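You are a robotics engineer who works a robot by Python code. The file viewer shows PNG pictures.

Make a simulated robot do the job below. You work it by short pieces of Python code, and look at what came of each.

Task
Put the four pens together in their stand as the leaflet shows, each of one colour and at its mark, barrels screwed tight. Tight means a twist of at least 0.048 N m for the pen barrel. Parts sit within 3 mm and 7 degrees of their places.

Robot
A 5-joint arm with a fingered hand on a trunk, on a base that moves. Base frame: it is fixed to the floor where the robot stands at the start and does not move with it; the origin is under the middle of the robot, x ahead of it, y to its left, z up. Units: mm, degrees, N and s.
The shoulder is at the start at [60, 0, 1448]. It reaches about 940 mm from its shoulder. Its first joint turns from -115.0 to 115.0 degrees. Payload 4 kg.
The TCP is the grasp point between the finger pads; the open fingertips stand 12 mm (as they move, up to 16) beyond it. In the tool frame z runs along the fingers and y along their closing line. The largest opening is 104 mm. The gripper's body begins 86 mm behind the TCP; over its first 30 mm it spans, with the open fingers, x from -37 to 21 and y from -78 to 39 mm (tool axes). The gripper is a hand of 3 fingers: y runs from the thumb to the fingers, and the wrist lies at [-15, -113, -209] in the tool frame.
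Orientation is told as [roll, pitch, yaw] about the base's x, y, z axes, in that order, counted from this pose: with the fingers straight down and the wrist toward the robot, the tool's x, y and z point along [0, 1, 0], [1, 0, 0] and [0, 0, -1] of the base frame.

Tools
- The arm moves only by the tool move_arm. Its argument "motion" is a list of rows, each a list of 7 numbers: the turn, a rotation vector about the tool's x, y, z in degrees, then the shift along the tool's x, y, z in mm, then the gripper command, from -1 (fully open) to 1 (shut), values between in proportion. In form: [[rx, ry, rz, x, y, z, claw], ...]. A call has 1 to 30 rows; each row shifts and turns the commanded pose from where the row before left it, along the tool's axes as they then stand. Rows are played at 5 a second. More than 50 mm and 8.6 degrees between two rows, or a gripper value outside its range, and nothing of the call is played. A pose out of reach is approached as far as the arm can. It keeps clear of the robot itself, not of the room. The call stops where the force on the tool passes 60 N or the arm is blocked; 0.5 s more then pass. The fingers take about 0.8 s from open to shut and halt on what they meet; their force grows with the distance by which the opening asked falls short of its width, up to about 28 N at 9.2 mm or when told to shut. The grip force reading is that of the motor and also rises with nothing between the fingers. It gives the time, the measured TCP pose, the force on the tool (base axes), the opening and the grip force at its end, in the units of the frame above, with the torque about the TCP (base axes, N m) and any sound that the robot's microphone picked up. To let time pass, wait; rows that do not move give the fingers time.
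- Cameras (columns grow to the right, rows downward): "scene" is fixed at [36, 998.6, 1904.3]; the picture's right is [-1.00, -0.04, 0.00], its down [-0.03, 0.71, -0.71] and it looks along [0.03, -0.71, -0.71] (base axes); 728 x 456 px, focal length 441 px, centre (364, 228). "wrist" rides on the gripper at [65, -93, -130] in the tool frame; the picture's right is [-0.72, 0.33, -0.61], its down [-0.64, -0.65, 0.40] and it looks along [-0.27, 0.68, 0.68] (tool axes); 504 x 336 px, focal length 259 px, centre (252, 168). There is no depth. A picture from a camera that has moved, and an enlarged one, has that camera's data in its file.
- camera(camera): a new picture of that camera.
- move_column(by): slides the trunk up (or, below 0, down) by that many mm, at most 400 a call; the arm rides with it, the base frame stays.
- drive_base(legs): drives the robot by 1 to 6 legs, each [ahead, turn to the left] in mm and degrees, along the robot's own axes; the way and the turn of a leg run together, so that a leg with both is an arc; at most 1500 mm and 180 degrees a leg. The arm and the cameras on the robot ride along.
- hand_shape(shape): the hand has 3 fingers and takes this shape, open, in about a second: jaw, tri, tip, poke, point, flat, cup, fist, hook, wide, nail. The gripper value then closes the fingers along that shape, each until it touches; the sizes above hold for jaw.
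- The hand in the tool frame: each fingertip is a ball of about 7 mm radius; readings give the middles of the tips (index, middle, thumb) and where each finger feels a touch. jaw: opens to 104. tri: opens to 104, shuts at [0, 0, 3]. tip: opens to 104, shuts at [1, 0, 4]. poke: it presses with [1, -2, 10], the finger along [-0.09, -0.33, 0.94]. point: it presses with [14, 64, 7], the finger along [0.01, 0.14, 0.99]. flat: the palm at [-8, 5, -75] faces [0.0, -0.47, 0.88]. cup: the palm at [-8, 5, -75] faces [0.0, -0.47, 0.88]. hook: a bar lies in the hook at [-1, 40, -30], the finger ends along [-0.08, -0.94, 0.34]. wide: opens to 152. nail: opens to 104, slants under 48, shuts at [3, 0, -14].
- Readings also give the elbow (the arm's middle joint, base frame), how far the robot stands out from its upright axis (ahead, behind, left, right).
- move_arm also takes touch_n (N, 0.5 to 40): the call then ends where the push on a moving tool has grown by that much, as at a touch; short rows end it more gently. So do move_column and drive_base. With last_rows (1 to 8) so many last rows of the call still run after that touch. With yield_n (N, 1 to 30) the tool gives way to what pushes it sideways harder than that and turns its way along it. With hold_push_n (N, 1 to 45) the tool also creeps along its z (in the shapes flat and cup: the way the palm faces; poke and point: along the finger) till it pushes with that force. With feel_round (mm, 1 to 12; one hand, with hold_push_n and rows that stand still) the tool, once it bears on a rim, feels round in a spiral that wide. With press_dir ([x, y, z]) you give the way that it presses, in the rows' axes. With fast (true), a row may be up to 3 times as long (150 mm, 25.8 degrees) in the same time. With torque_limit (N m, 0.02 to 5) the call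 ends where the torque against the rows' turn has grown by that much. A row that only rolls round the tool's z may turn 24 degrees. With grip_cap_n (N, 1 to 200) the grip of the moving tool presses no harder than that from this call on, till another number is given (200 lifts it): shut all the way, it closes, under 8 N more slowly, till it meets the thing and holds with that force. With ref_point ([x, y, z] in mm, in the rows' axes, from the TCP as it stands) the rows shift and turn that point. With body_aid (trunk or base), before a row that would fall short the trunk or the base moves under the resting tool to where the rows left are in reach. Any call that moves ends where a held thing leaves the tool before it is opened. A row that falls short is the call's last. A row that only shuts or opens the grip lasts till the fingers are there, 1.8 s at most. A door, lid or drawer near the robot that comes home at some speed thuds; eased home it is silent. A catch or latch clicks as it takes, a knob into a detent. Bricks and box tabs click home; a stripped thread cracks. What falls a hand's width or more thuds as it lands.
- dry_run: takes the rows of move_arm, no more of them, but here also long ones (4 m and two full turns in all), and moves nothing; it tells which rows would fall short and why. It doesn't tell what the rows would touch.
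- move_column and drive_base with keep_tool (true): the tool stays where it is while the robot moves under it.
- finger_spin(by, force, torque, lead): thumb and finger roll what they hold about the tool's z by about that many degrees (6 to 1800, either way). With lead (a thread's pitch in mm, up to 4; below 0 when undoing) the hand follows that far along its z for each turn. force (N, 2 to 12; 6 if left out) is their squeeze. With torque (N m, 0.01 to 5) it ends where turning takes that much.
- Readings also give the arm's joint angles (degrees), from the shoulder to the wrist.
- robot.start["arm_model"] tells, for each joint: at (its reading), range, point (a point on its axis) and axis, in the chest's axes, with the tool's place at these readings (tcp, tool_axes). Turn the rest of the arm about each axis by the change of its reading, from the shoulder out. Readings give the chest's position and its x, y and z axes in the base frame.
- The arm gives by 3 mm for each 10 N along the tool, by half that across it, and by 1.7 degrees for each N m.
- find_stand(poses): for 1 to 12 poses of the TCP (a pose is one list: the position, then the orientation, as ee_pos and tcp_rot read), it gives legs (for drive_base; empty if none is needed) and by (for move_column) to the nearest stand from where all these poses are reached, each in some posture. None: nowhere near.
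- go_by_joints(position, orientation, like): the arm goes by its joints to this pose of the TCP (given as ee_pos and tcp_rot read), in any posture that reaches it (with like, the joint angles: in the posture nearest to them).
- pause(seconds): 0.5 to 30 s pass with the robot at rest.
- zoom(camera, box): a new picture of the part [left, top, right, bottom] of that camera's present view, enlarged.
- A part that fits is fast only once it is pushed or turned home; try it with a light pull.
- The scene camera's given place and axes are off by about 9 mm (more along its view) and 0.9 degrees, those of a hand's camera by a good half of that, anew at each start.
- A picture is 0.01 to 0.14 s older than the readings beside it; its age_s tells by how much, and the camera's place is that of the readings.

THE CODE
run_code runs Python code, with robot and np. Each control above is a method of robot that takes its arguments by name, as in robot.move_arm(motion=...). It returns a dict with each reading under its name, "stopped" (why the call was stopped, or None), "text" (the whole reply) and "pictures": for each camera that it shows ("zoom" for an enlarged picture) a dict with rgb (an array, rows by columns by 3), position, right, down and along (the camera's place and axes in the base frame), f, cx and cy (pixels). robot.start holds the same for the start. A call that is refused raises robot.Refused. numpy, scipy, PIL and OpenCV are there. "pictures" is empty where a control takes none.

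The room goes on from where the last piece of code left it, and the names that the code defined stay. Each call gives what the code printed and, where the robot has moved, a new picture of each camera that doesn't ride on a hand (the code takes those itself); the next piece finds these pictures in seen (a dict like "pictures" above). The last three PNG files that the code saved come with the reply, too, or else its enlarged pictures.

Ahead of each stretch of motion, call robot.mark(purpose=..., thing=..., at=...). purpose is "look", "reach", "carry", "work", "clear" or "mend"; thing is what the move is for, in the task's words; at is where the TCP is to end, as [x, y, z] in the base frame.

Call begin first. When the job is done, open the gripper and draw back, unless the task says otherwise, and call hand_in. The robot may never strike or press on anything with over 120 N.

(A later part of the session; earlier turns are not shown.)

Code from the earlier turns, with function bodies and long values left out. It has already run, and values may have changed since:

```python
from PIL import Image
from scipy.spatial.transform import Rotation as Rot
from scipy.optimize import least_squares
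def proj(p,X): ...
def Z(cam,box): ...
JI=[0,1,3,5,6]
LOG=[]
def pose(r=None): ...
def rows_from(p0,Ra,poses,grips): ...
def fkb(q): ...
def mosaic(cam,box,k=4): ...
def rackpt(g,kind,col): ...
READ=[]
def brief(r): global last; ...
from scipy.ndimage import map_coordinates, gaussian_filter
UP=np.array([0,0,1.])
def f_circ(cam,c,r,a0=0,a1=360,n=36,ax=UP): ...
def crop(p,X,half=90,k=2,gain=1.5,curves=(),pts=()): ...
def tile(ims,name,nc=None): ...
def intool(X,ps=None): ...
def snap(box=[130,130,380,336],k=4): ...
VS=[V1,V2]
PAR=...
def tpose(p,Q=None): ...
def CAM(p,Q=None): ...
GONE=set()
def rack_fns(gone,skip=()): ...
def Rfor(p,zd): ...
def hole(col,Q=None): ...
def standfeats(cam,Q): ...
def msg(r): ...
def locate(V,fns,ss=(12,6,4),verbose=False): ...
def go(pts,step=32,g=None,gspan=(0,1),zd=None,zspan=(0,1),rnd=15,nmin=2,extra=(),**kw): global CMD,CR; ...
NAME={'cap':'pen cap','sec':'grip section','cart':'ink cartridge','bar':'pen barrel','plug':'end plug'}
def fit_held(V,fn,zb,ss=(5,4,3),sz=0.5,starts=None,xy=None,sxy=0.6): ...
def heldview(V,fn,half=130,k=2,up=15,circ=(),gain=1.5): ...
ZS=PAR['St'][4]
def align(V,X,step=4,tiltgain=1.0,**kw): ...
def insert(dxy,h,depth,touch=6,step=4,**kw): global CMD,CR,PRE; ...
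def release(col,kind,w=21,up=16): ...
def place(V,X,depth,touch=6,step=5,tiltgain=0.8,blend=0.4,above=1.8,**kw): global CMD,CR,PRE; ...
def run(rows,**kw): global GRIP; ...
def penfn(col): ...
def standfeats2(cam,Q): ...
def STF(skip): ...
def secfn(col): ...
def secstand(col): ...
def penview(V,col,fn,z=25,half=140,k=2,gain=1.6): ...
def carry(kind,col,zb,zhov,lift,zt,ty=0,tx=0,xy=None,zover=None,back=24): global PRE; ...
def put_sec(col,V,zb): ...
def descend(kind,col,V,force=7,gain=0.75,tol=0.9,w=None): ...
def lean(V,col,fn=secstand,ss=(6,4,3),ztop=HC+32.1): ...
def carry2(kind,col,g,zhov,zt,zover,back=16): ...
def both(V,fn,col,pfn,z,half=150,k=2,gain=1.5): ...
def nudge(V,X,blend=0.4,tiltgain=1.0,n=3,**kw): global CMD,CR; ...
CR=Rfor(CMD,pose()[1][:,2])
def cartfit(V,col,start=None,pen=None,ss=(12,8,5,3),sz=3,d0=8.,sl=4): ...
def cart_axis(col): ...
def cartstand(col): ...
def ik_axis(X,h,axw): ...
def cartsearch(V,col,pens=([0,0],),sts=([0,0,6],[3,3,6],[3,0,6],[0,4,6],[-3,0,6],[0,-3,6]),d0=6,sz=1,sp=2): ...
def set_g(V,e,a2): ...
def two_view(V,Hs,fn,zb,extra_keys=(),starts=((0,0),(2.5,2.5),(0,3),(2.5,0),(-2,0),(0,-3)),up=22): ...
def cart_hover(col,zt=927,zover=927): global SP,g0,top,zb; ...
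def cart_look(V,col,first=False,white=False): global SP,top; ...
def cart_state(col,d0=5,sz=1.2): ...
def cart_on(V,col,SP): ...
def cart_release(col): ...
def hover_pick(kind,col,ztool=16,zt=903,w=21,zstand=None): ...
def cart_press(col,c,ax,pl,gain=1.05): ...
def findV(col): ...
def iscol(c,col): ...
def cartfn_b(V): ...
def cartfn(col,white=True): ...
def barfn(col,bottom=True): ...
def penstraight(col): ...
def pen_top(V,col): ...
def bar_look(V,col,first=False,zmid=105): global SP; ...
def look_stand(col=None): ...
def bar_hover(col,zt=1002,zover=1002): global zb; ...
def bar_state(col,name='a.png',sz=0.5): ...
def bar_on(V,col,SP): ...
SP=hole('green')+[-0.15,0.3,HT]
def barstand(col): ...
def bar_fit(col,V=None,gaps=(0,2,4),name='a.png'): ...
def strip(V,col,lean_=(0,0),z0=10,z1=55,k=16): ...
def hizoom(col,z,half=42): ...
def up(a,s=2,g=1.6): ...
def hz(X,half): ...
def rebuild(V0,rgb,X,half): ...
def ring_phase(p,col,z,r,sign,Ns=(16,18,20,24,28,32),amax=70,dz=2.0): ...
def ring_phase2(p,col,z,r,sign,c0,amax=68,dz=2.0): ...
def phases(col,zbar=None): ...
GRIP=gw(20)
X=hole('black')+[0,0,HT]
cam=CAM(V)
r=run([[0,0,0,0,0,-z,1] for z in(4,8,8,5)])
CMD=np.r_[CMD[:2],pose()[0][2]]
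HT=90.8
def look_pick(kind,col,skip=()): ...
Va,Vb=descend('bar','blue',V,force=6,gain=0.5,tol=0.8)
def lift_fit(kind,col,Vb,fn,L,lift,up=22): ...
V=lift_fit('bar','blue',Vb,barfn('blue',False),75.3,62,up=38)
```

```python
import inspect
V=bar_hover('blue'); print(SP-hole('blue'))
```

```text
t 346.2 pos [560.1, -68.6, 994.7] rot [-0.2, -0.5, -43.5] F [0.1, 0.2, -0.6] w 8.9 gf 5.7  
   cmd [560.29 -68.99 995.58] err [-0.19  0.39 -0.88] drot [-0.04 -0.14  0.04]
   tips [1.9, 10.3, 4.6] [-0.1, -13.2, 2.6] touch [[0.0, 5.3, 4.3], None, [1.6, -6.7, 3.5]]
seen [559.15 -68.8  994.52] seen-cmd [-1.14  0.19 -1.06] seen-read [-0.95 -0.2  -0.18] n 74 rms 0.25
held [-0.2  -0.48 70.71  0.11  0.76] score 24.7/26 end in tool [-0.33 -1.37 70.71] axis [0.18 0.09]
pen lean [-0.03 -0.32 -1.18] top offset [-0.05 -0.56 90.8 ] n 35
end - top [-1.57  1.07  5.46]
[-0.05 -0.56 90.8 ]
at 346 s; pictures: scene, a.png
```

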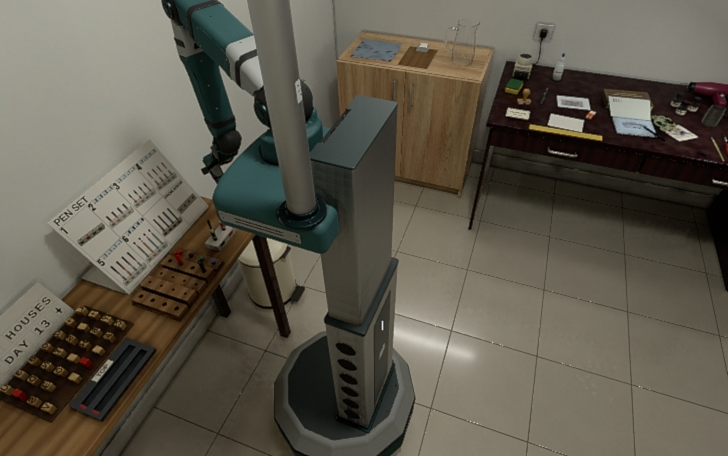

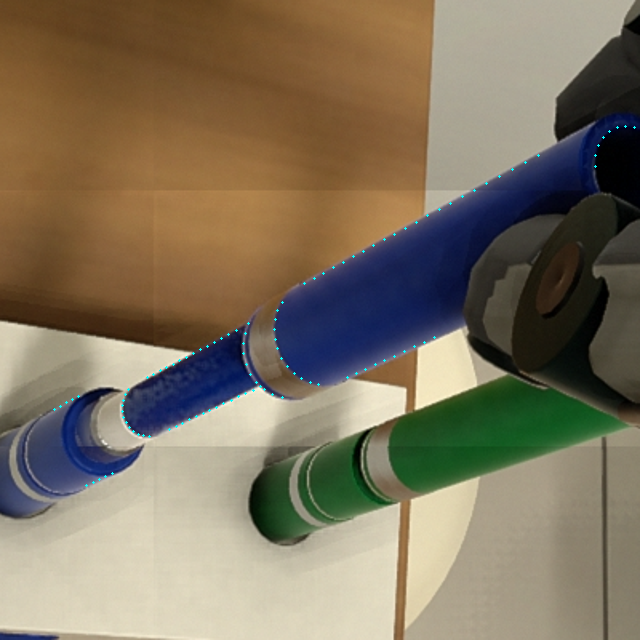

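```python
SP=hole('blue')+[-0.05,-0.35,HT]
V,c,ax=bar_on(V,'blue',SP)
im=strip(V,'blue')
```

```text
t 350.6 pos [562.2, -69.9, 936.7] rot [0.1, -0.9, -43.9] F [-0.1, -0.8, 1.7] w 8.9 gf 6.0 STOP stopped in row 20: the force on the tool changed by as much as was asked; the commanded pose now lies on the row's line, as far along as the tool got
   cmd [561.14 -69.72 936.7 ] err [ 1.06 -0.18  0.  ] drot [-0.01 -0.14  0.01]
   tips [1.9, 10.3, 4.6] [-0.1, -13.2, 2.6] touch [[0.0, 4.9, 3.8], None, [0.8, -6.6, 3.0]] []
seen [561.52 -70.92 936.03] seen-cmd [ 0.38 -1.2  -0.67] seen-read [-0.68 -1.02 -0.67] n 67 rms 0.23
held [-0.31 -0.34 70.53  0.24  1.75] score 32.5/35 end in tool [-0.59 -2.39 70.53] axis [ 0.47 -0.45]
end [ 0.46 -1.16 37.92] gap to shoulder 3.5
cap band top 18.19 barrel band top 49.69 diff 31.50
at 351 s; pictures: scene, a.png
```

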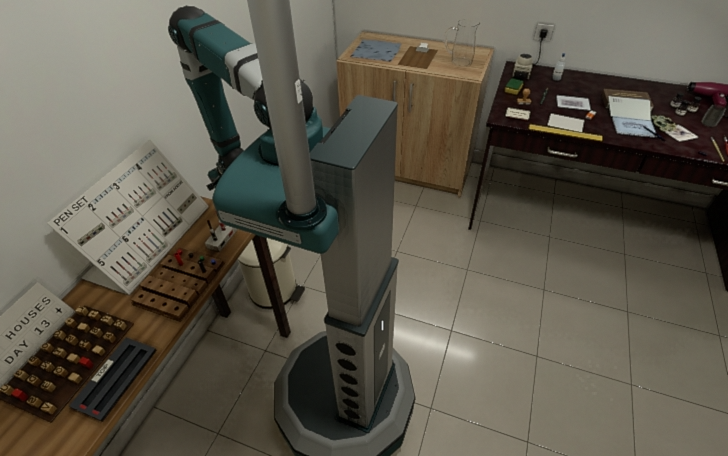

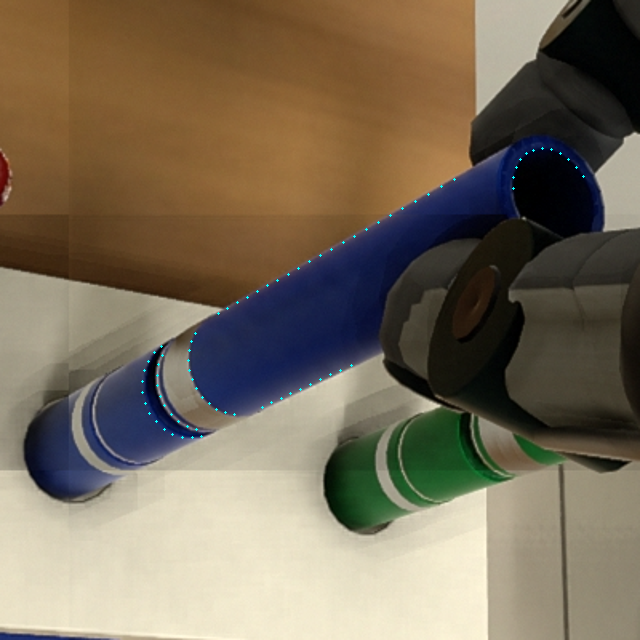

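```python
def ydir(col):
    y=Rfor(hole(col)+[0,0,110],-UP)[:,1].copy(); y[2]=0; return y/np.linalg.norm(y)
def leanrows(col,dss,s0,grips=None,dz=0):
    """poses that move the pinch along the closing line by the steps dss, the tool leaning with the pen"""
    y=ydir(col); poses=[]; s=s0; p=CMD.copy()
    for d in dss:
        s+=d; p=p+y*d+UP*dz/len(dss); z=-(UP+y*s/120.); poses.append((p,Rfor(p,z/np.linalg.norm(z))))
    return poses
def lean(col,dss,s0,touch=None,still=0,g=None,dz=0,**kw):
    global CMD,CR
    y=ydir(col); poses=leanrows(col,dss,s0,dz=dz); c0=CMD.copy(); g=GRIP if g is None else g
    if touch: kw['touch_n']=touch
    r=run(rows_from(CMD,CR,poses,[g]*len(poses))+[[0,0,0,0,0,0,g]]*still,**kw)
    if r['stopped']:
        import re; k=int(re.search(r'row (\d+)',r['stopped']).group(1)); k=min(k,len(poses))-1
        CMD,CR=poses[k]; CMD=CMD+y*((pose()[0]-CMD)@y)
    else: CMD,CR=poses[-1]
    s=s0+(CMD-c0)@y; F=np.array(r['contact_force']); print('   s %.2f Fy %.2f Fz %.2f tips'%(s,F@y,F[2]),r['fingertips'][0],r['fingertips'][2],'torque',r['torque']); return s
y=ydir('blue'); s0=(tpose(V)[0]-hole('blue'))@y-0.4; print(y,s0)
robot.mark(purpose='work',thing='blue pen barrel',at=(CMD+y*8).tolist())
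S=lean('blue',[1.5,1.5,1]+[0.5]*12,s0,touch=1.0)
```

```text
[ 0.72 -0.69  0.  ] 1.7692034389412306
t 353.8 pos [567.9, -74.6, 936.1] rot [0.1, 5.0, -43.8] F [-0.2, 0.6, -0.3] w 8.9 gf 5.9 STOP stopped in row 13: the force on the tool changed by as much as was asked; the commanded pose now lies on the row's line, as far along as the tool got
   s 10.02 Fy -0.56 Fz -0.30 tips [1.0, 11.5, 3.8] [0.3, -11.2, 1.7] torque [0.01, 0.0, -0.01]
at 354 s; pictures: scene
```

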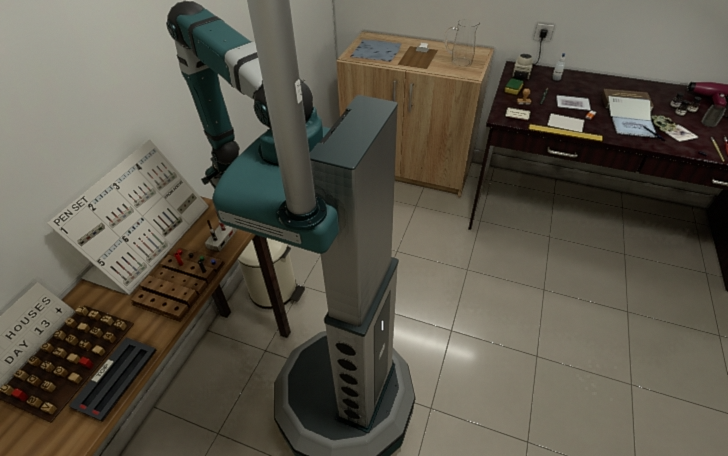

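```python
r=brief(robot.pause(seconds=0.8)); print(np.array(r['contact_force'])@y, r['torque'], r['fingertips'], r['touch'])
V,T=bar_fit('blue',gaps=(4,))
im=strip(V,'blue',PAR['pl'][:2])
```

```text
t 354.6 pos [567.9, -74.5, 936.1] rot [0.1, 5.0, -43.8] F [-0.8, 0.8, 1.0] w 9.5 gf 5.8  
-1.131123649082123 [-0.01, 0.01, 0.01] [[1.2, 10.1, 4.6], [-8.9, -2.0, -58.6], [-0.2, -12.5, 3.1]] [[-0.5, 6.1, 3.9], None, [1.4, -6.5, 2.9]]
seen [568.   -75.91 936.27] seen-cmd [ 0.9  -0.47 -0.43] seen-read [ 0.1  -1.41  0.17] n 61 rms 0.49
score 9 lean [ 1.8  -1.84 -1.06] gap [-4.73] top in tool [-0.86 -4.55  4.15]
cap band top 18.44 barrel band top 50.94 diff 32.50
at 355 s; pictures: scene, a.png
```

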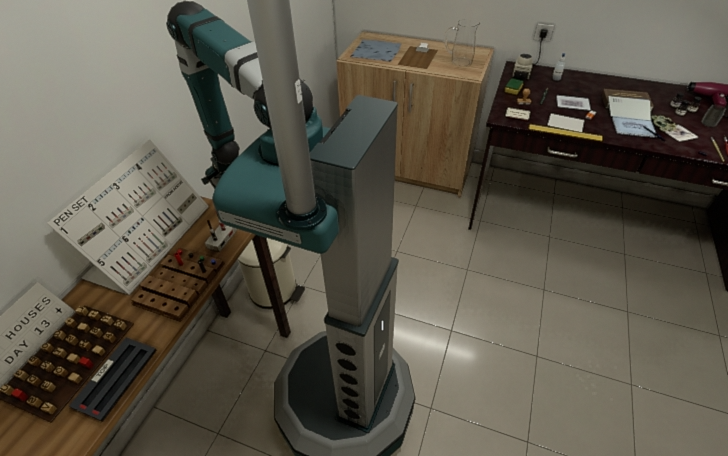

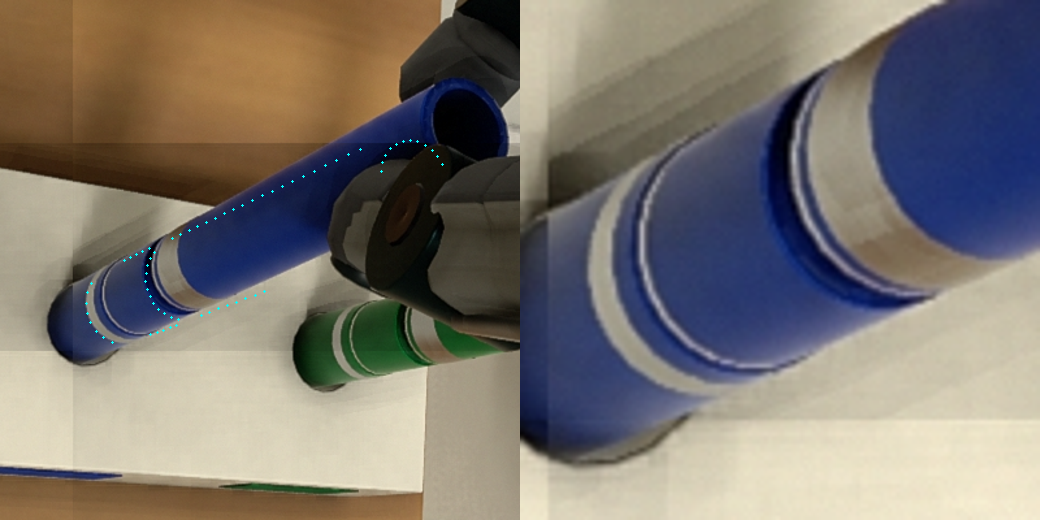

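```python
V0=V
robot.mark(purpose='work',thing='blue pen barrel',at=(CMD-[0,0,4]).tolist())
r=robot.finger_spin(by=220,force=8,torque=0.06,lead=1.5); brief(r); print(r['text'])
V=look_stand('blue')
def gapview(V,col,half=65,k=4): return crop(V,proj(CAM(V),hole(col)+[2,-2,28]),half,k,1.7)
tile([gapview(V0,'blue'),gapview(V,'blue'),crop(V,proj(CAM(V),hole('blue')+[0,0,70]),200,1.3,1.5)],'a.png')
im=strip(V0,'blue',(3.2,-3.1)); im=strip(V,'blue',(3.2,-3.1))
```

```text
t 365.6 pos [568.4, -75.4, 936.2] rot [0.1, 5.0, -43.8] F [-0.3, -0.4, 0.1] w 11.6 gf 8.3 STOP the wrist has no room to roll
time: 365.6
ee_pos: [568.4, -75.4, 936.2]
tcp_rot: [0.1, 5.0, -43.8]
contact_force: [-0.3, -0.4, 0.1]
mean force: [-0.04, 0.12, 0.03]
torque: [-0.04, -0.02, -0.01]
gripper_width: 11.6
finger_force: 8.3
shape: tip
fingertips: [[1.0, 10.8, 4.0], [-8.0, -2.1, -57.8], [-0.4, -11.9, 1.9]]
touch: [[2.2, 6.1, 2.9], -, [-0.5, -5.9, 2.1]]
joint angles: [23.7, 73.1, 0.0, 110.8, 0.0, -36.0, 0.1]
elbow: [477.0, -10.4, 1509.4]
trunk travel left (down, up): [-961.0, 29.0]
robot x, y, heading: [178.2, 242.6, -19.8]
stands out: [522.0, 286.0, 326.0, 326.0]
chest position: [179.5, 241.4, 1447.1]
chest axes: [[0.9403, -0.3403, 0.0], [0.3403, 0.9403, 0.0], [0.0, 0.0, 1.0]]
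fingers rolled: 41.0
strokes: 2
stopped: the wrist has no room to roll
seen [567.4  -76.26 935.73] seen-cmd [ 0.3  -0.82 -0.97] seen-read [-1.   -0.86 -0.47] n 62 rms 0.45
cap band top 17.25 barrel band top 48.69 diff 31.44
cap band top 18.44 barrel band top 50.25 diff 31.81
at 366 s; pictures: scene, a.png
```

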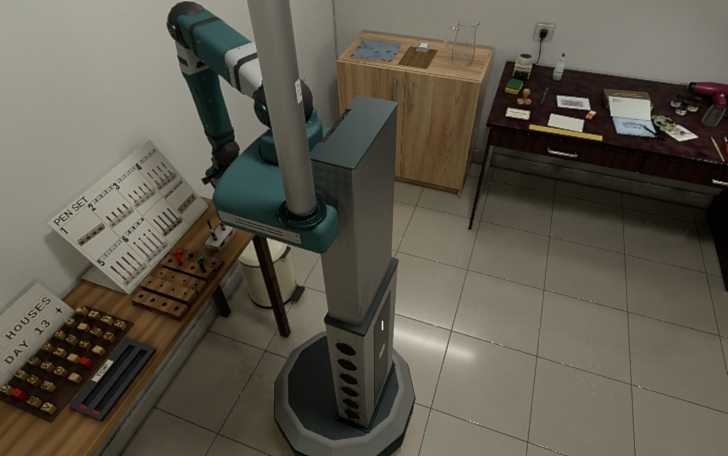

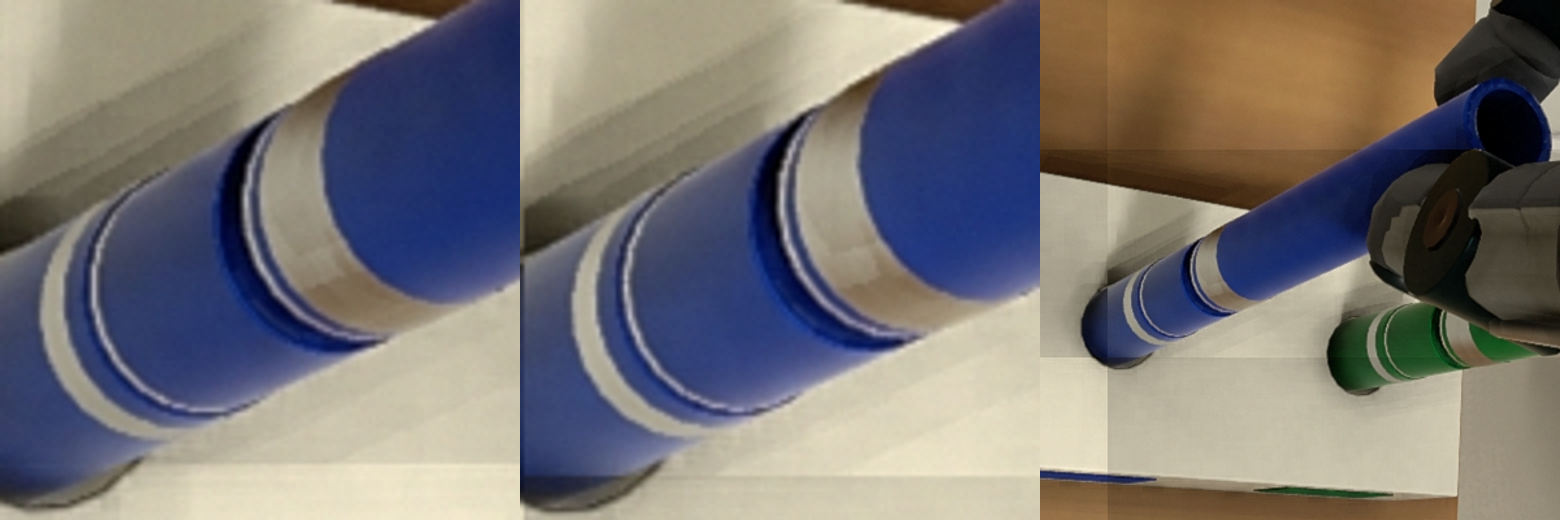

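```python
for i,t in enumerate(LOG):
    if 'fingers rolled' in t:
        print(i,[l for l in t.split('\n') if l.split(':')[0] in('time','ee_pos','mean force','gripper_width','finger_force','fingertips','touch','fingers rolled','strokes','stopped','torque','heard')], 'prev t', READ[i-1]['time'],READ[i-1]['ee_pos'])
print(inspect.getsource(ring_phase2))
print(PAR['bd'],PAR['bar'])
```

```text
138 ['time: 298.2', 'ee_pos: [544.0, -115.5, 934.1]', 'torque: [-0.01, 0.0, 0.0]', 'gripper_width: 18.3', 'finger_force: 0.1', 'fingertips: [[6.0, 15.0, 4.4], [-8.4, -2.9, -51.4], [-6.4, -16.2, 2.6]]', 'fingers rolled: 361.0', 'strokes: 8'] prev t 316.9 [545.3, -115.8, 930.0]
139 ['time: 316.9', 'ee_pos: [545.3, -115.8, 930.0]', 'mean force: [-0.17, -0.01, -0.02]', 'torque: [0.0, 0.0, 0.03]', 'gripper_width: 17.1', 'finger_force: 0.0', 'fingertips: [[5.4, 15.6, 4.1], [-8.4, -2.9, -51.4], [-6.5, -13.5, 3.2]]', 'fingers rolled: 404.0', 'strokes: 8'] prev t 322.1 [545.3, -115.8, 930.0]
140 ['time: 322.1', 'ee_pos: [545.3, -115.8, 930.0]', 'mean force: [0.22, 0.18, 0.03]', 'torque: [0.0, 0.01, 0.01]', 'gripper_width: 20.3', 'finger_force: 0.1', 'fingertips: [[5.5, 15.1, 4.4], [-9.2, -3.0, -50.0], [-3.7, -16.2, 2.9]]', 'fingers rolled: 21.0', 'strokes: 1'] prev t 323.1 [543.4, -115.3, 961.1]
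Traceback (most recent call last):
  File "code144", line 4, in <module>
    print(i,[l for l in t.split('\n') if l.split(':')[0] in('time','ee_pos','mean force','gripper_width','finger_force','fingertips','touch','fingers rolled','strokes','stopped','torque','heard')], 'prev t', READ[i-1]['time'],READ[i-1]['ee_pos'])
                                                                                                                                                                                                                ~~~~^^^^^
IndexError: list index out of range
at 366 s; pictures: none, as the robot has not moved
```

```python
from scipy.optimize import minimize
def samp(V,X):
    uv=proj(CAM(V),X); return np.stack([map_coordinates(V['rgb'][...,c].astype(float),[uv[:,1]-.5,uv[:,0]-.5],order=1) for c in range(3)],-1)
def unwrap(V,col,p,zs,angs,r=6.65):
    """p: x,y offset at z=20, lean x,y (deg)"""
    cam=CAM(V); ax=np.r_[np.radians(p[2:4]),1]; ax/=np.linalg.norm(ax); c0=hole(col)+[p[0],p[1],20]
    d=cam['position']-c0; d-=ax*(d@ax); d/=np.linalg.norm(d); e=np.cross(ax,d); a=np.radians(angs)
    X=c0+(zs-20)[None,:,None]*ax+r*(np.cos(a)[:,None,None]*d+np.sin(a)[:,None,None]*e)
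    return samp(V,X.reshape(-1,3)).reshape(len(a),len(zs),3)
print(CAM(V).keys())
zs=np.arange(8,56,1/20.); angs=np.linspace(-75,75,120)
ims=[]
for V_,p in((VS[-3],(0.3,-0.6,.4,-.6)),(V0,(1.6,-1.6,3.3,-3.1)),(V,(1.6,-1.6,3.3,-3.1))):
    ims.append(np.clip(unwrap(V_,'blue',np.array(p),zs,angs)*1.7,0,255).astype(np.uint8))
Image.fromarray(np.vstack(ims)).resize((1440,720)).save('a.png')
```

```text
dict_keys(['position', 'right', 'down', 'along', 'f', 'cx', 'cy'])
at 366 s; pictures: a.png
```

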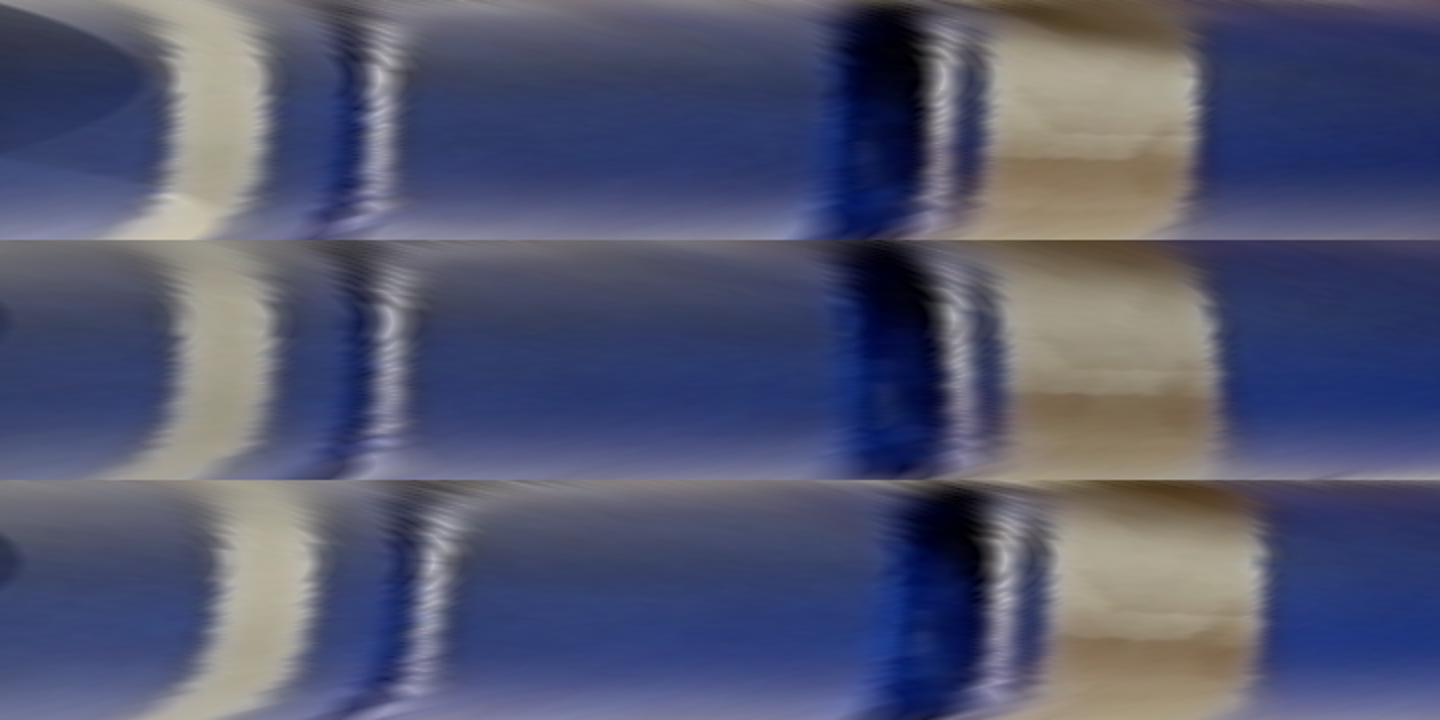

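```python
import linecache
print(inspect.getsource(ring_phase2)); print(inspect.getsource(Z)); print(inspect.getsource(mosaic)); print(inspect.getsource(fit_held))
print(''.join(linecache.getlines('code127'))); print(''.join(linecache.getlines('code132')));  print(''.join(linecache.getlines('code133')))
z1=hz(hole('blue')+[1,-1,16],11); z2=hz(hole('blue')+[2,-2,40],13); print(z1['rgb'].shape)
Image.fromarray(np.clip(np.hstack([z1['rgb'],z2['rgb']])*1.6,0,255).astype(np.uint8)).save('a.png')
```

```text
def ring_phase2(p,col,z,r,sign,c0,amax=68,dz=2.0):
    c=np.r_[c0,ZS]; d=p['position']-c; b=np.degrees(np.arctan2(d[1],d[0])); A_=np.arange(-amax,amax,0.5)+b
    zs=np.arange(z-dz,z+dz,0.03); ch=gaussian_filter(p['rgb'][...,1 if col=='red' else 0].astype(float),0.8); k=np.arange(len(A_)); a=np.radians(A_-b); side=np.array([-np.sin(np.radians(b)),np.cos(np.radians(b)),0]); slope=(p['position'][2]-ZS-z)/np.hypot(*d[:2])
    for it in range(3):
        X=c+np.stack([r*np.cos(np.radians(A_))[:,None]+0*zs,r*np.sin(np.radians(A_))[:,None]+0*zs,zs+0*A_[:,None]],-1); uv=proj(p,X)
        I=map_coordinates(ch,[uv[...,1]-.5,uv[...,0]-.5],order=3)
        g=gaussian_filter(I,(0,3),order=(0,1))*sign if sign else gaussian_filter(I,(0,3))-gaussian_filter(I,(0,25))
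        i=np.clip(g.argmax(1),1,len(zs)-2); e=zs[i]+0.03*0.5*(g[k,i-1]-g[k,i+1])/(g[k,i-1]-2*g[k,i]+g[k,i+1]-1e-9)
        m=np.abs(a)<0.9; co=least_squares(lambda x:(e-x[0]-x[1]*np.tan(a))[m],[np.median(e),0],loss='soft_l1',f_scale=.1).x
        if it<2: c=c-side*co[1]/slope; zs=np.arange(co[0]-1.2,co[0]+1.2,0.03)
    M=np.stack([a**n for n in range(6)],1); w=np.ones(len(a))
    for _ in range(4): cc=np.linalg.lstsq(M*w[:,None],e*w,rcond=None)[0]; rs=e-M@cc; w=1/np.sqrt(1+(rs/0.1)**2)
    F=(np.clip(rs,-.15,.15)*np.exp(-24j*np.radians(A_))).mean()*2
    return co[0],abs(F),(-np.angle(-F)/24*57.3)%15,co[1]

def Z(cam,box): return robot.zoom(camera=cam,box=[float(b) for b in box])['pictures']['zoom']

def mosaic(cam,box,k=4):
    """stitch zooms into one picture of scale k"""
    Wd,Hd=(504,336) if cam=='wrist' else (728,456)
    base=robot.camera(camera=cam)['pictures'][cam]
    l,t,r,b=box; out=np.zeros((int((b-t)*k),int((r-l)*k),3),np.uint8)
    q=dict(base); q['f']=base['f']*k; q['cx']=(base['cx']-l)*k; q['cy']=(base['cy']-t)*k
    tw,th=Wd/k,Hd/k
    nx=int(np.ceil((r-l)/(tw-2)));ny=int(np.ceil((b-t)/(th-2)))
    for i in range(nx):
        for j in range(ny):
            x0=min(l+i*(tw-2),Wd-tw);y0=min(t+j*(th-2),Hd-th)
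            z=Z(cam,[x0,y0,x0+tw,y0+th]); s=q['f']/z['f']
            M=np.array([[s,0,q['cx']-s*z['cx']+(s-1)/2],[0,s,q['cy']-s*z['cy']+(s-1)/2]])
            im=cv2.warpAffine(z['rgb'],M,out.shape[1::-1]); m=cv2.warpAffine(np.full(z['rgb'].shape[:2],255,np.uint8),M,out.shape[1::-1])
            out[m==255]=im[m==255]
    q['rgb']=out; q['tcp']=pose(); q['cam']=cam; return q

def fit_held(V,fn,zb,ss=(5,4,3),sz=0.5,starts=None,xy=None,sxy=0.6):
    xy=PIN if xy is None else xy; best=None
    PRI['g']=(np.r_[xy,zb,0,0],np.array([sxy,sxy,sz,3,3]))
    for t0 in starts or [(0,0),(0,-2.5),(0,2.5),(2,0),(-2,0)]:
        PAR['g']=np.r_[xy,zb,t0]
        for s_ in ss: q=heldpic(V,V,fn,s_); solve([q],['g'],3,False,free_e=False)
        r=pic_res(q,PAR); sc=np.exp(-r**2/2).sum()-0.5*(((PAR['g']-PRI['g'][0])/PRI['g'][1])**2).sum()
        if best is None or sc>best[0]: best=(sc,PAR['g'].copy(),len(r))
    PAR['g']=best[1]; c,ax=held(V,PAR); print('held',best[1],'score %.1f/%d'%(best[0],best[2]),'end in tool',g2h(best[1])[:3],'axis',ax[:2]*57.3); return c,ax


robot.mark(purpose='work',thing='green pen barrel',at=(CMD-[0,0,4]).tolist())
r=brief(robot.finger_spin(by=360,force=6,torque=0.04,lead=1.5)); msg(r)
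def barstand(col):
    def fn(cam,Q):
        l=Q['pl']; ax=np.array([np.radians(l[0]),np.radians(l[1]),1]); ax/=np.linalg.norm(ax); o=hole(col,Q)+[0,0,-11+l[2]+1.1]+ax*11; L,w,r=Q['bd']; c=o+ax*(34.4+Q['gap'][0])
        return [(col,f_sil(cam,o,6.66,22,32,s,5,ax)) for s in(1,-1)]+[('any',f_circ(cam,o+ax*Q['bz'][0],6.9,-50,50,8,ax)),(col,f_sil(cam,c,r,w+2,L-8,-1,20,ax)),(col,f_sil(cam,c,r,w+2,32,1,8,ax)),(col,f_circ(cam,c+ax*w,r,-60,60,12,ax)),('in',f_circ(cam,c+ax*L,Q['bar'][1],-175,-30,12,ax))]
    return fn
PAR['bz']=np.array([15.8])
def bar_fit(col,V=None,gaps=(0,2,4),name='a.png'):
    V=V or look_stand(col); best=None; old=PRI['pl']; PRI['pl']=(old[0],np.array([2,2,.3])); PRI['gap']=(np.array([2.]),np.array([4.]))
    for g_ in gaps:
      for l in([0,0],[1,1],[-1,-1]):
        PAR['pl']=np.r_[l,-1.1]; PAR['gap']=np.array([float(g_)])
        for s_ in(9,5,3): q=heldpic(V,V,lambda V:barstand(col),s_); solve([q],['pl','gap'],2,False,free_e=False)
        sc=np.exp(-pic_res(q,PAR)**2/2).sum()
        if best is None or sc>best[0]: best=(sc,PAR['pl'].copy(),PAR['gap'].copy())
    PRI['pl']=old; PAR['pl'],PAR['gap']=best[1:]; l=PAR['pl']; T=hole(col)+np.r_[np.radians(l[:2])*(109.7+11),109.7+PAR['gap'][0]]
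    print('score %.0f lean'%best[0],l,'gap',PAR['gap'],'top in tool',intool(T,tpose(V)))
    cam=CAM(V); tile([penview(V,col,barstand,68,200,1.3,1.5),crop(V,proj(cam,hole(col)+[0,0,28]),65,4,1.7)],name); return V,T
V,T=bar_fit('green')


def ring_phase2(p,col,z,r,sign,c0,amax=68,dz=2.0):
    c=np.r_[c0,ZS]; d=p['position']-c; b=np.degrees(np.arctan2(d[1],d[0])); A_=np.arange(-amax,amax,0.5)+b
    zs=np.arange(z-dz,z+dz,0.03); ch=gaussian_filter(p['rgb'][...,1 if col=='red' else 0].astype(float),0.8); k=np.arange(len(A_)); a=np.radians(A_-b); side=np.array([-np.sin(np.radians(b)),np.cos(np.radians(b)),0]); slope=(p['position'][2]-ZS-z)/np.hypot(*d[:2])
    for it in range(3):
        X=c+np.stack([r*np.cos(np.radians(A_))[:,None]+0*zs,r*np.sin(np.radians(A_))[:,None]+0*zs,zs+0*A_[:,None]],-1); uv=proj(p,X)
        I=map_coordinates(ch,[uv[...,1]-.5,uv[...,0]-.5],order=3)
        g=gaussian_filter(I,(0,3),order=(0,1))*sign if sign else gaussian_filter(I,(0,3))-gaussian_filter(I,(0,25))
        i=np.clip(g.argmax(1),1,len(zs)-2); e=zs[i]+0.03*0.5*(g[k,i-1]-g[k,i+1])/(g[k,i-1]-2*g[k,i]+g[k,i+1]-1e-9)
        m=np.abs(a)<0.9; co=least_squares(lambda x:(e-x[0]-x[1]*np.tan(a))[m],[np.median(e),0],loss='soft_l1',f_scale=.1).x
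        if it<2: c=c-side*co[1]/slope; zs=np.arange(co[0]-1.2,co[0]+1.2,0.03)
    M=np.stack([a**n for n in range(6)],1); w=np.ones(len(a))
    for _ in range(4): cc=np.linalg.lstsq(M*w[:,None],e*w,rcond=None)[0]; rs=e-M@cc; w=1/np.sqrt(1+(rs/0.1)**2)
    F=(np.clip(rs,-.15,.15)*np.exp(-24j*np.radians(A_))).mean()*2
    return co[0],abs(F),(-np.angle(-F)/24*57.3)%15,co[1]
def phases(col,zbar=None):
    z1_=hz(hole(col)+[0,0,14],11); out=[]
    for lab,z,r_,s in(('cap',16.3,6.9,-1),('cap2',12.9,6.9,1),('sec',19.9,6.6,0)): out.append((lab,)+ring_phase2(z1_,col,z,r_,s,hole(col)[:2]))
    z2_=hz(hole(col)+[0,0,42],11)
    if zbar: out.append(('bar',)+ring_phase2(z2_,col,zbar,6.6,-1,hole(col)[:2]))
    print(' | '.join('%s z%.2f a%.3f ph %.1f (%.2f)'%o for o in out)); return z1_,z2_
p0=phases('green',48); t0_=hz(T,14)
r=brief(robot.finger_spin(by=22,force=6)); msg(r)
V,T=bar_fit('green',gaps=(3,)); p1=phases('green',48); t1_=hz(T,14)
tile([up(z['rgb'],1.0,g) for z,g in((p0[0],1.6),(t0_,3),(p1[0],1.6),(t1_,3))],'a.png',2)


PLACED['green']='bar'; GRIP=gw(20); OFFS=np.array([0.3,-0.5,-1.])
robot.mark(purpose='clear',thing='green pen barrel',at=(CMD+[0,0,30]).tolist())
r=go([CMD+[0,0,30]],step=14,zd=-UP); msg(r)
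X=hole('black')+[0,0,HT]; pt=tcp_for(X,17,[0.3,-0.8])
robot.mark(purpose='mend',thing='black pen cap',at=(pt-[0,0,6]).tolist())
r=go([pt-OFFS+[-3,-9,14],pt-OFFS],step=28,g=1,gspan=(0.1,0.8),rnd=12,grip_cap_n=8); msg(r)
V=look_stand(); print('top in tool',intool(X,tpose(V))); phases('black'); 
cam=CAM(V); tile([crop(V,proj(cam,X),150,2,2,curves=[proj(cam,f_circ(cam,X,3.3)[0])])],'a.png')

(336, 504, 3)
at 366 s; pictures: a.png
```

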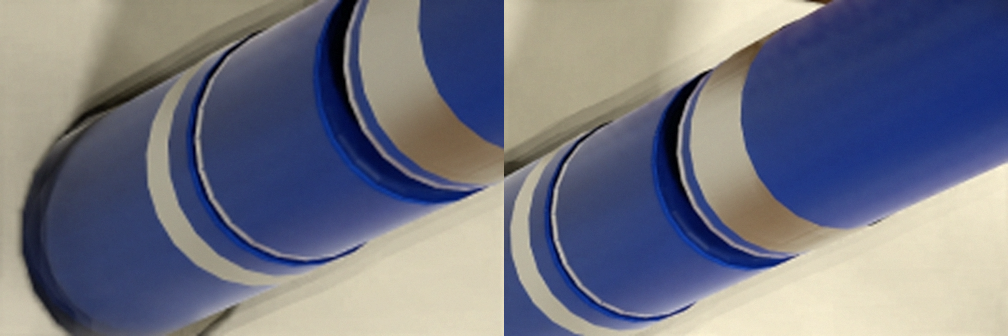

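```python
def ph2(col,lv,zbar):
    out=[]; lv=np.radians(lv); pics=[]
    c=lambda z:hole(col)[:2]+lv*(z+11)
    z1_=hz(np.r_[c(16),ZS+16],11); z2_=hz(np.r_[c(41),ZS+41],13)
    for lab,p,z,r_,s in(('cap',z1_,17.3,6.9,-1),('cap2',z1_,13.9,6.9,1),('sec',z1_,21.5,6.6,0),('bar',z2_,zbar,6.6,-1)): out.append((lab,)+ring_phase2(p,col,z,r_,s,c(z),dz=2.6))
    print(' | '.join('%s z%.2f a%.3f ph %.1f (%.2f)'%o for o in out),' diff %.2f'%(out[3][1]-out[0][1])); return z1_,z2_
def spinmsg(r): print({k:r.get(k) for k in('mean_force','torque','fingertips','touch','fingers_rolled','strokes')},[l for l in r['text'].split('\n') if 'heard' in l or 'roll' in l or 'strok' in l or 'mean' in l])
pa=ph2('blue',(3.3,-3.1),50); ph2('blue',(3.3,-3.1),50)
r=brief(robot.finger_spin(by=130,force=8,lead=1.5)); spinmsg(r)
V1=V; V=look_stand('blue'); pb=ph2('blue',(3.3,-3.1),50)
tile([up(z['rgb'],1.0,1.6) for z in pa+pb]+[crop(V,proj(CAM(V),hole('blue')+[0,0,70]),200,0.84,1.5)],'a.png',2)
```

```text
cap z19.28 a0.057 ph 0.9 (-0.00) | cap2 z16.32 a0.066 ph 1.4 (-0.01) | sec z22.50 a0.064 ph 5.2 (0.00) | bar z49.94 a0.050 ph 8.4 (0.00)  diff 30.66
cap z19.28 a0.061 ph 1.1 (-0.00) | cap2 z16.32 a0.062 ph 1.4 (-0.00) | sec z22.50 a0.065 ph 5.2 (0.00) | bar z49.94 a0.047 ph 8.4 (-0.00)  diff 30.66
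t 378.0 pos [566.9, -73.6, 935.5] rot [0.1, 5.0, -43.8] F [0.4, 0.3, -0.3] w 9.2 gf 8.5 STOP the wrist has no room to roll
{'mean_force': None, 'torque': [0.01, -0.01, 0.02], 'fingertips': [[0.8, 9.7, 3.8], [-9.4, -2.0, -58.2], [-0.9, -12.7, 2.9]], 'touch': [[0.7, 5.0, 5.0], None, [0.6, -6.7, 2.6]], 'fingers_rolled': None, 'strokes': 3} ['mean force: [-0.1, 0.06, 0.08]', 'fingers rolled: 100.0', 'strokes: 3', 'stopped: the wrist has no room to roll']
seen [567.77 -75.6  935.7 ] seen-cmd [ 0.67 -0.17 -1.  ] seen-read [ 0.87 -2.    0.2 ] n 65 rms 0.48
cap z16.10 a0.062 ph 4.2 (-0.01) | cap2 z13.19 a0.052 ph 3.7 (0.00) | sec z19.27 a0.060 ph 7.4 (0.01) | bar z49.22 a0.013 ph 10.1 (-0.24)  diff 33.12
at 378 s; pictures: scene, a.png
```

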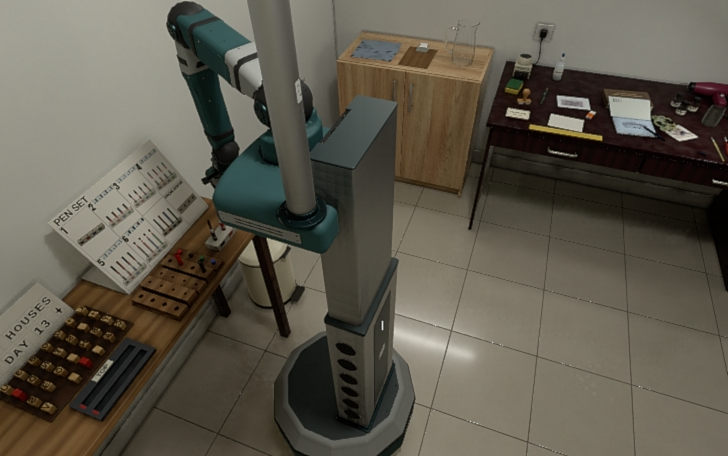

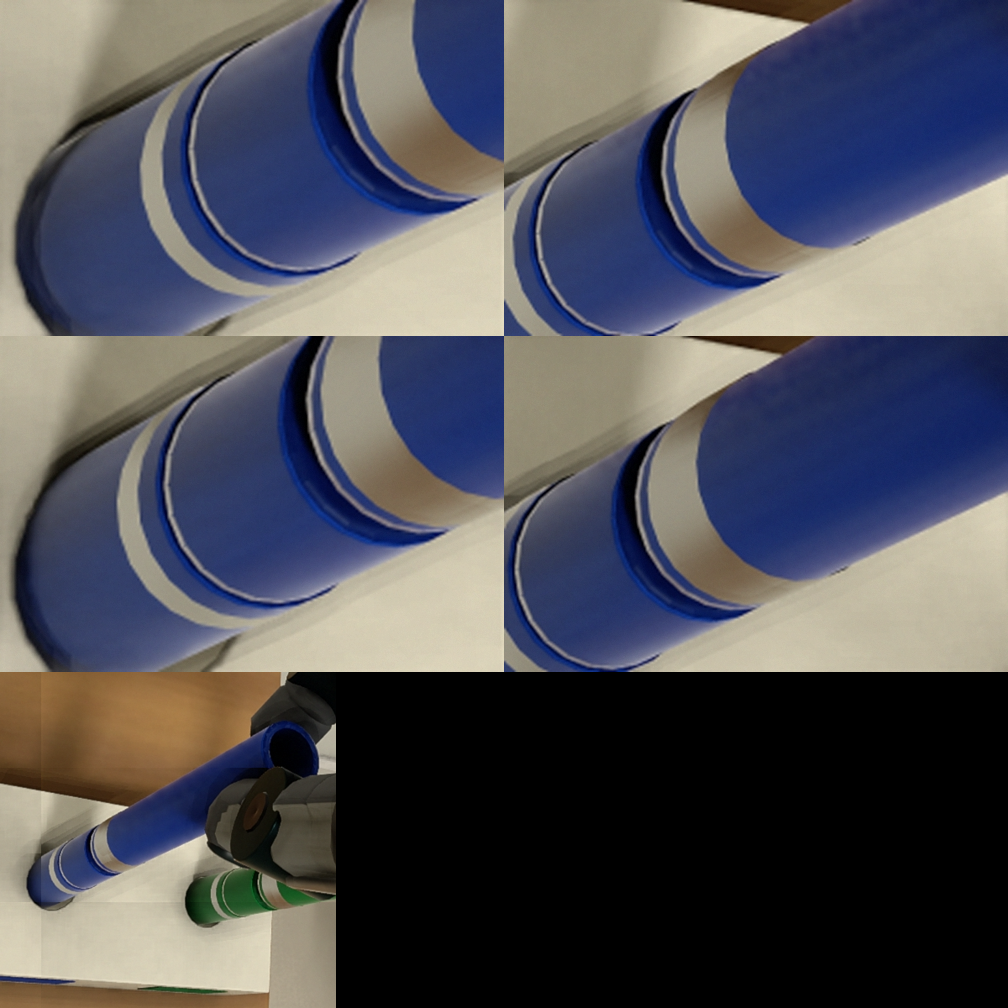

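```python
pb=ph2('blue',(3.3,-3.1),47)
print(r['text'])
ims=[]
for V_,p in((V0,(1.6,-1.6,3.3,-3.1)),(V1,(1.6,-1.6,3.3,-3.1)),(V,(1.6,-1.6,3.3,-3.1))):
    ims.append(np.clip(unwrap(V_,'blue',np.array(p),zs,angs)*1.7,0,255).astype(np.uint8))
Image.fromarray(np.vstack(ims)).resize((1440,720)).save('a.png')
tile([crop(V_,proj(CAM(V_),hole('blue')+[3,-3,70]),200,1.3,1.5) for V_ in(V0,V1,V)],'b.png')
```

```text
cap z16.09 a0.061 ph 3.9 (-0.01) | cap2 z13.19 a0.050 ph 3.7 (-0.00) | sec z19.27 a0.061 ph 7.5 (0.01) | bar z46.64 a0.030 ph 2.9 (-0.00)  diff 30.55
time: 378.0
ee_pos: [566.9, -73.6, 935.5]
tcp_rot: [0.1, 5.0, -43.8]
contact_force: [0.4, 0.3, -0.3]
mean force: [-0.1, 0.06, 0.08]
torque: [0.01, -0.01, 0.02]
gripper_width: 9.2
finger_force: 8.5
shape: tip
fingertips: [[0.8, 9.7, 3.8], [-9.4, -2.0, -58.2], [-0.9, -12.7, 2.9]]
touch: [[0.7, 5.0, 5.0], -, [0.6, -6.7, 2.6]]
joint angles: [23.7, 73.1, 0.0, 110.8, 0.0, -36.0, 0.2]
elbow: [477.0, -10.4, 1509.4]
trunk travel left (down, up): [-961.0, 29.0]
robot x, y, heading: [178.2, 242.6, -19.8]
stands out: [522.0, 286.0, 326.0, 326.0]
chest position: [179.5, 241.4, 1447.1]
chest axes: [[0.9403, -0.3403, -0.0001], [0.3403, 0.9403, 0.0], [0.0001, 0.0, 1.0]]
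fingers rolled: 100.0
strokes: 3
stopped: the wrist has no room to roll
at 378 s; pictures: a.png, b.png
```

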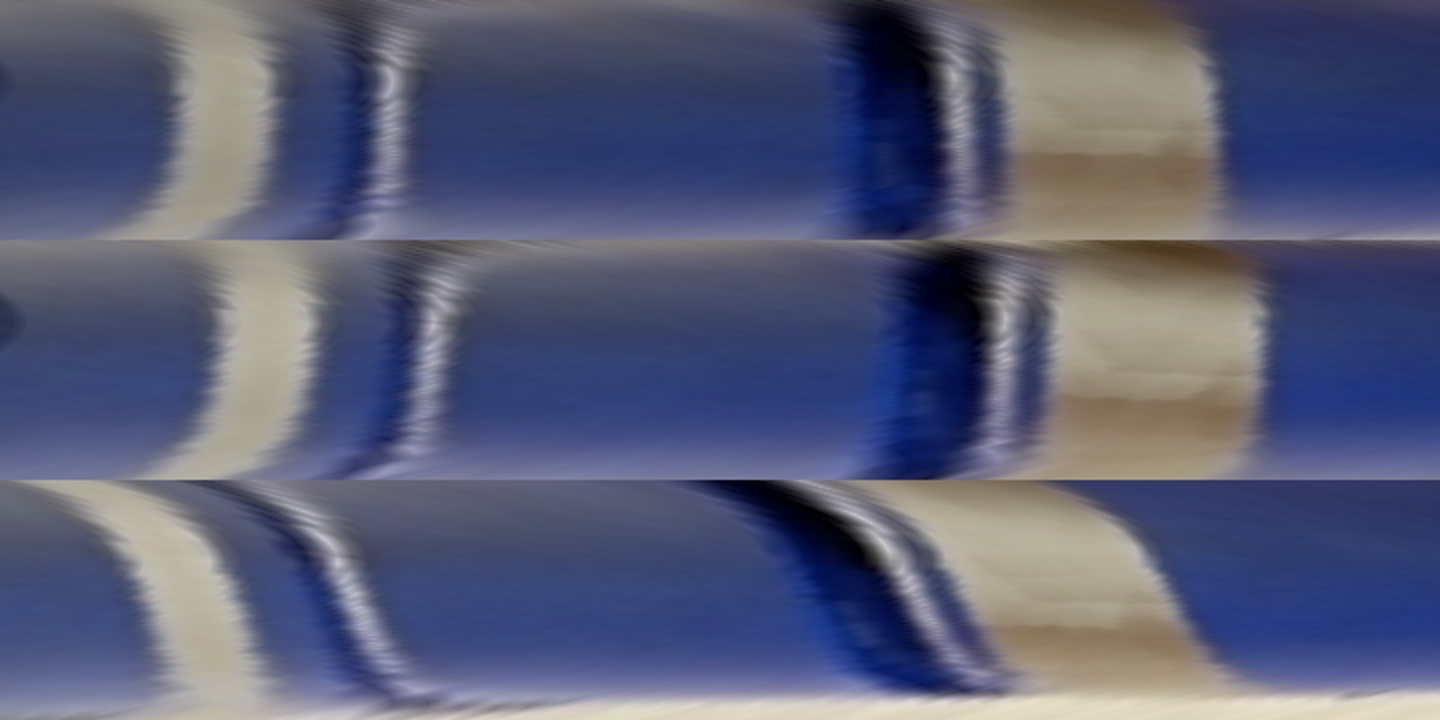

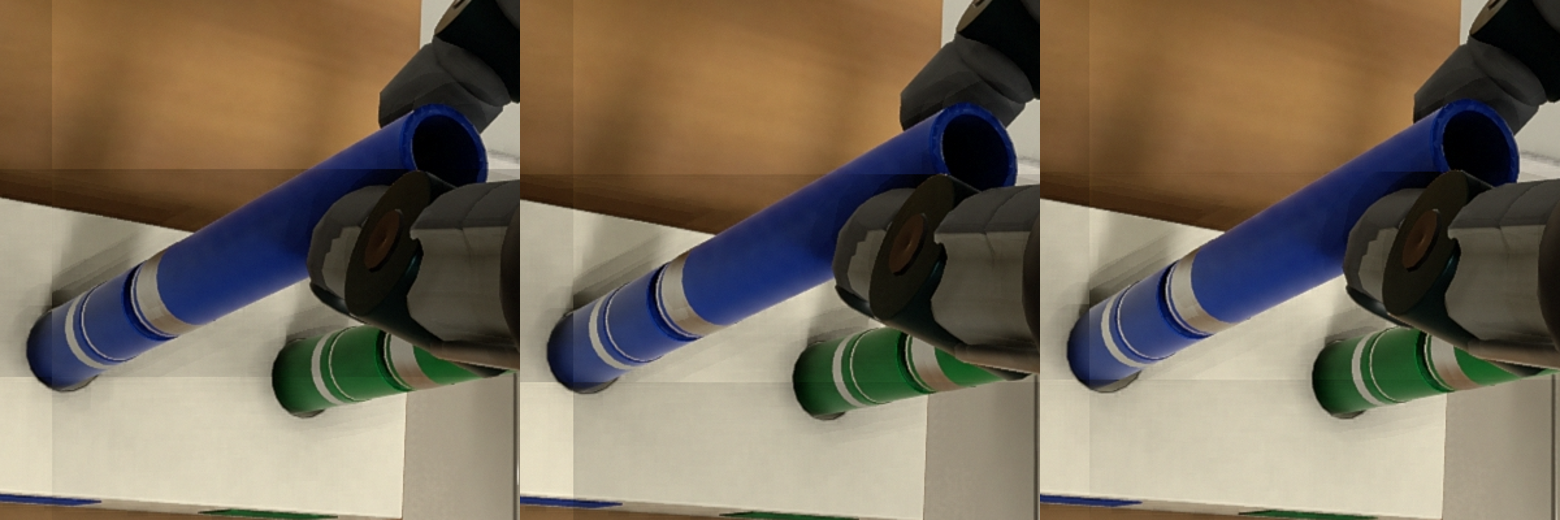

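```python
HP=np.array([-0.4,-0.6,3.6])   # the pinch's middle in the tool
def ik_pinch(X,psi,col,axis=UP,beta=0.):
    y0=ydir(col); yv=Rot.from_rotvec(np.radians(psi)*UP).apply(y0); yv=yv-axis*(yv@axis); yv/=np.linalg.norm(yv); yv=yv*np.cos(np.radians(beta))-axis*np.sin(np.radians(beta))
    def f(x):
        q=np.zeros(7); q[JI]=x; p,R=fkb(q); return np.r_[p+R@HP-X,(R[:,1]-yv)*300]
    r=min((least_squares(f,[20,75,110,-40,s]) for s in(psi*1.4,-psi*1.4)),key=lambda r:(round(r.cost,3),fkb(np.r_[r.x[:2],0,r.x[2],0,r.x[3:]])[1][2,2]))
    q=np.zeros(7); q[JI]=r.x; return fkb(q)+(r.x,r.cost)
X=hole('blue')+[0,0,105]
for ps in(45,40,35,20,0,-20,-35,-40,-45):
    p,R,q,c=ik_pinch(X,ps,'blue'); print(ps,p-X,'tilt %.1f'%np.degrees(np.arccos(-R[2,2])),q,round(c,4))
print('pinch now',tpose(V)[0]+tpose(V)[1]@HP-hole('blue'),'cmd',CMD, 'seen',tpose(V)[0])
```

```text
45 [0.55 2.61 2.53] tilt 39.4 [ 19.01  82.28 115.54 -69.73 -53.78] 0.0
40 [0.75 2.24 2.81] tilt 32.8 [ 19.57  79.59 115.71 -63.12 -46.91] 0.0
35 [0.9  1.89 3.02] tilt 27.2 [ 20.13  77.75 115.51 -58.01 -40.49] 0.0
20 [1.06 0.91 3.39] tilt 14.1 [ 21.77  75.01 114.45 -48.7  -22.6 ] 0.0
0 [ 0.71 -0.13  3.6 ] tilt 0.0 [ 23.85  74.48 113.97 -45.47   0.06] 0.0
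-20 [-0.19 -0.76  3.59] tilt 14.4 [ 25.65  76.44 114.87 -50.65  23.08] 0.0
-35 [-1.21 -0.85  3.36] tilt 28.3 [ 26.69  80.89 115.44 -61.69  41.86] 0.0
-40 [-1.64 -0.78  3.19] tilt 34.5 [ 26.95  83.62 115.06 -67.55  48.82] 0.0
-45 [-2.11 -0.64  2.93] tilt 42.3 [ 27.15  87.56 113.79 -75.14  56.48] 0.0
pinch now [  6.75  -6.   104.62] cmd [567.1  -75.43 936.7 ] seen [567.77 -75.6  935.7 ]
at 378 s; pictures: none, as the robot has not moved
```

```python
OFFS=np.array([0.4,-0.6,-0.9])
def pinch_pose(col,psi,z,dxy=(0,0)):
    ax=np.r_[np.array(dxy)/120.,1]; ax/=np.linalg.norm(ax)
    p,R,_,c=ik_pinch(hole(col)+[dxy[0],dxy[1],z]-OFFS,psi,col,ax); assert c<1e-3; return p,R
def play(items,**kw):
    """items: (pose or None, grip)"""
    global CMD,CR
    poses=[]; cur=(CMD,CR)
    for p,g in items: cur=cur if p is None else p; poses.append(cur)
    r=run(rows_from(CMD,CR,poses,[g for _,g in items]),**kw)
    if r['stopped']:
        import re; m=re.search(r'row (\d+)',r['stopped']); print('STOPPED in',m and m.group(1),'of',len(items))
        CMD,CR=pose()
    else: CMD,CR=poses[-1]
    print('   tips',r['fingertips'][0],r['fingertips'][2],'touch',r.get('touch'),'T',r['torque'],[l for l in r['text'].split('\n') if 'mean' in l or 'hear' in l]); return r
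def psis(col,a,b,maxrot=8.3):
    pp=np.linspace(a,b,25); Rs=[pinch_pose(col,p,104)[1] for p in pp]
    s=np.r_[0,np.cumsum([np.degrees(Rot.from_matrix(A.T@B).magnitude()) for A,B in zip(Rs,Rs[1:])])]; n=int(np.ceil(s[-1]/maxrot))
    return np.interp(np.linspace(0,s[-1],n+1)[1:],s,pp)
def gaplook(col,name='a.png'):
    V=look_stand(col); z2_=hz(hole(col)+[0,0,33],16); 
    tile([up(z2_['rgb'],1.3,1.6),crop(V,proj(CAM(V),hole(col)+[0,0,70]),220,1.0,1.5)],name); return V,z2_
robot.mark(purpose='work',thing='blue pen barrel',at=(hole('blue')+[0,0,105]).tolist())
it=[(pinch_pose('blue',0,z,np.array([6.75,-6])*k),1) for k,z in((.6,104.4),(.25,104),(0,103.3),(0,102.4))]
ps=psis('blue',0,-40); it+=[(pinch_pose('blue',p,102.2),1) for p in ps]+[(None,1)]*3
r=play(it,grip_cap_n=10)
V,zz=gaplook('blue'); print('pinch',tpose(V)[0]+tpose(V)[1]@HP-hole('blue')); ph2('blue',(0,0),47.5)
```

```text
t 380.9 pos [557.2, -67.6, 934.7] rot [34.8, -0.1, -83.8] F [0.4, 0.8, 2.6] w 9.1 gf 9.9  
   tips [0.8, 9.7, 3.8] [0.5, -11.5, 2.9] touch [[0.1, 6.2, 3.0], None, [0.2, -7.3, 3.3]] T [0.02, 0.0, 0.01] ['mean force: [-0.15, 0.18, 2.82]']
seen [558.02 -69.38 934.01] seen-cmd [-0.06  0.07  0.17] seen-read [ 0.82 -1.78 -0.69] n 46 rms 0.20
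pinch [ -0.43   0.66 103.28]
cap z16.83 a0.010 ph 11.4 (-0.00) | cap2 z12.73 a0.045 ph 7.9 (0.00) | sec z19.18 a0.061 ph 11.0 (0.01) | bar z46.59 a0.019 ph 7.1 (0.00)  diff 29.76
at 381 s; pictures: scene, a.png
```

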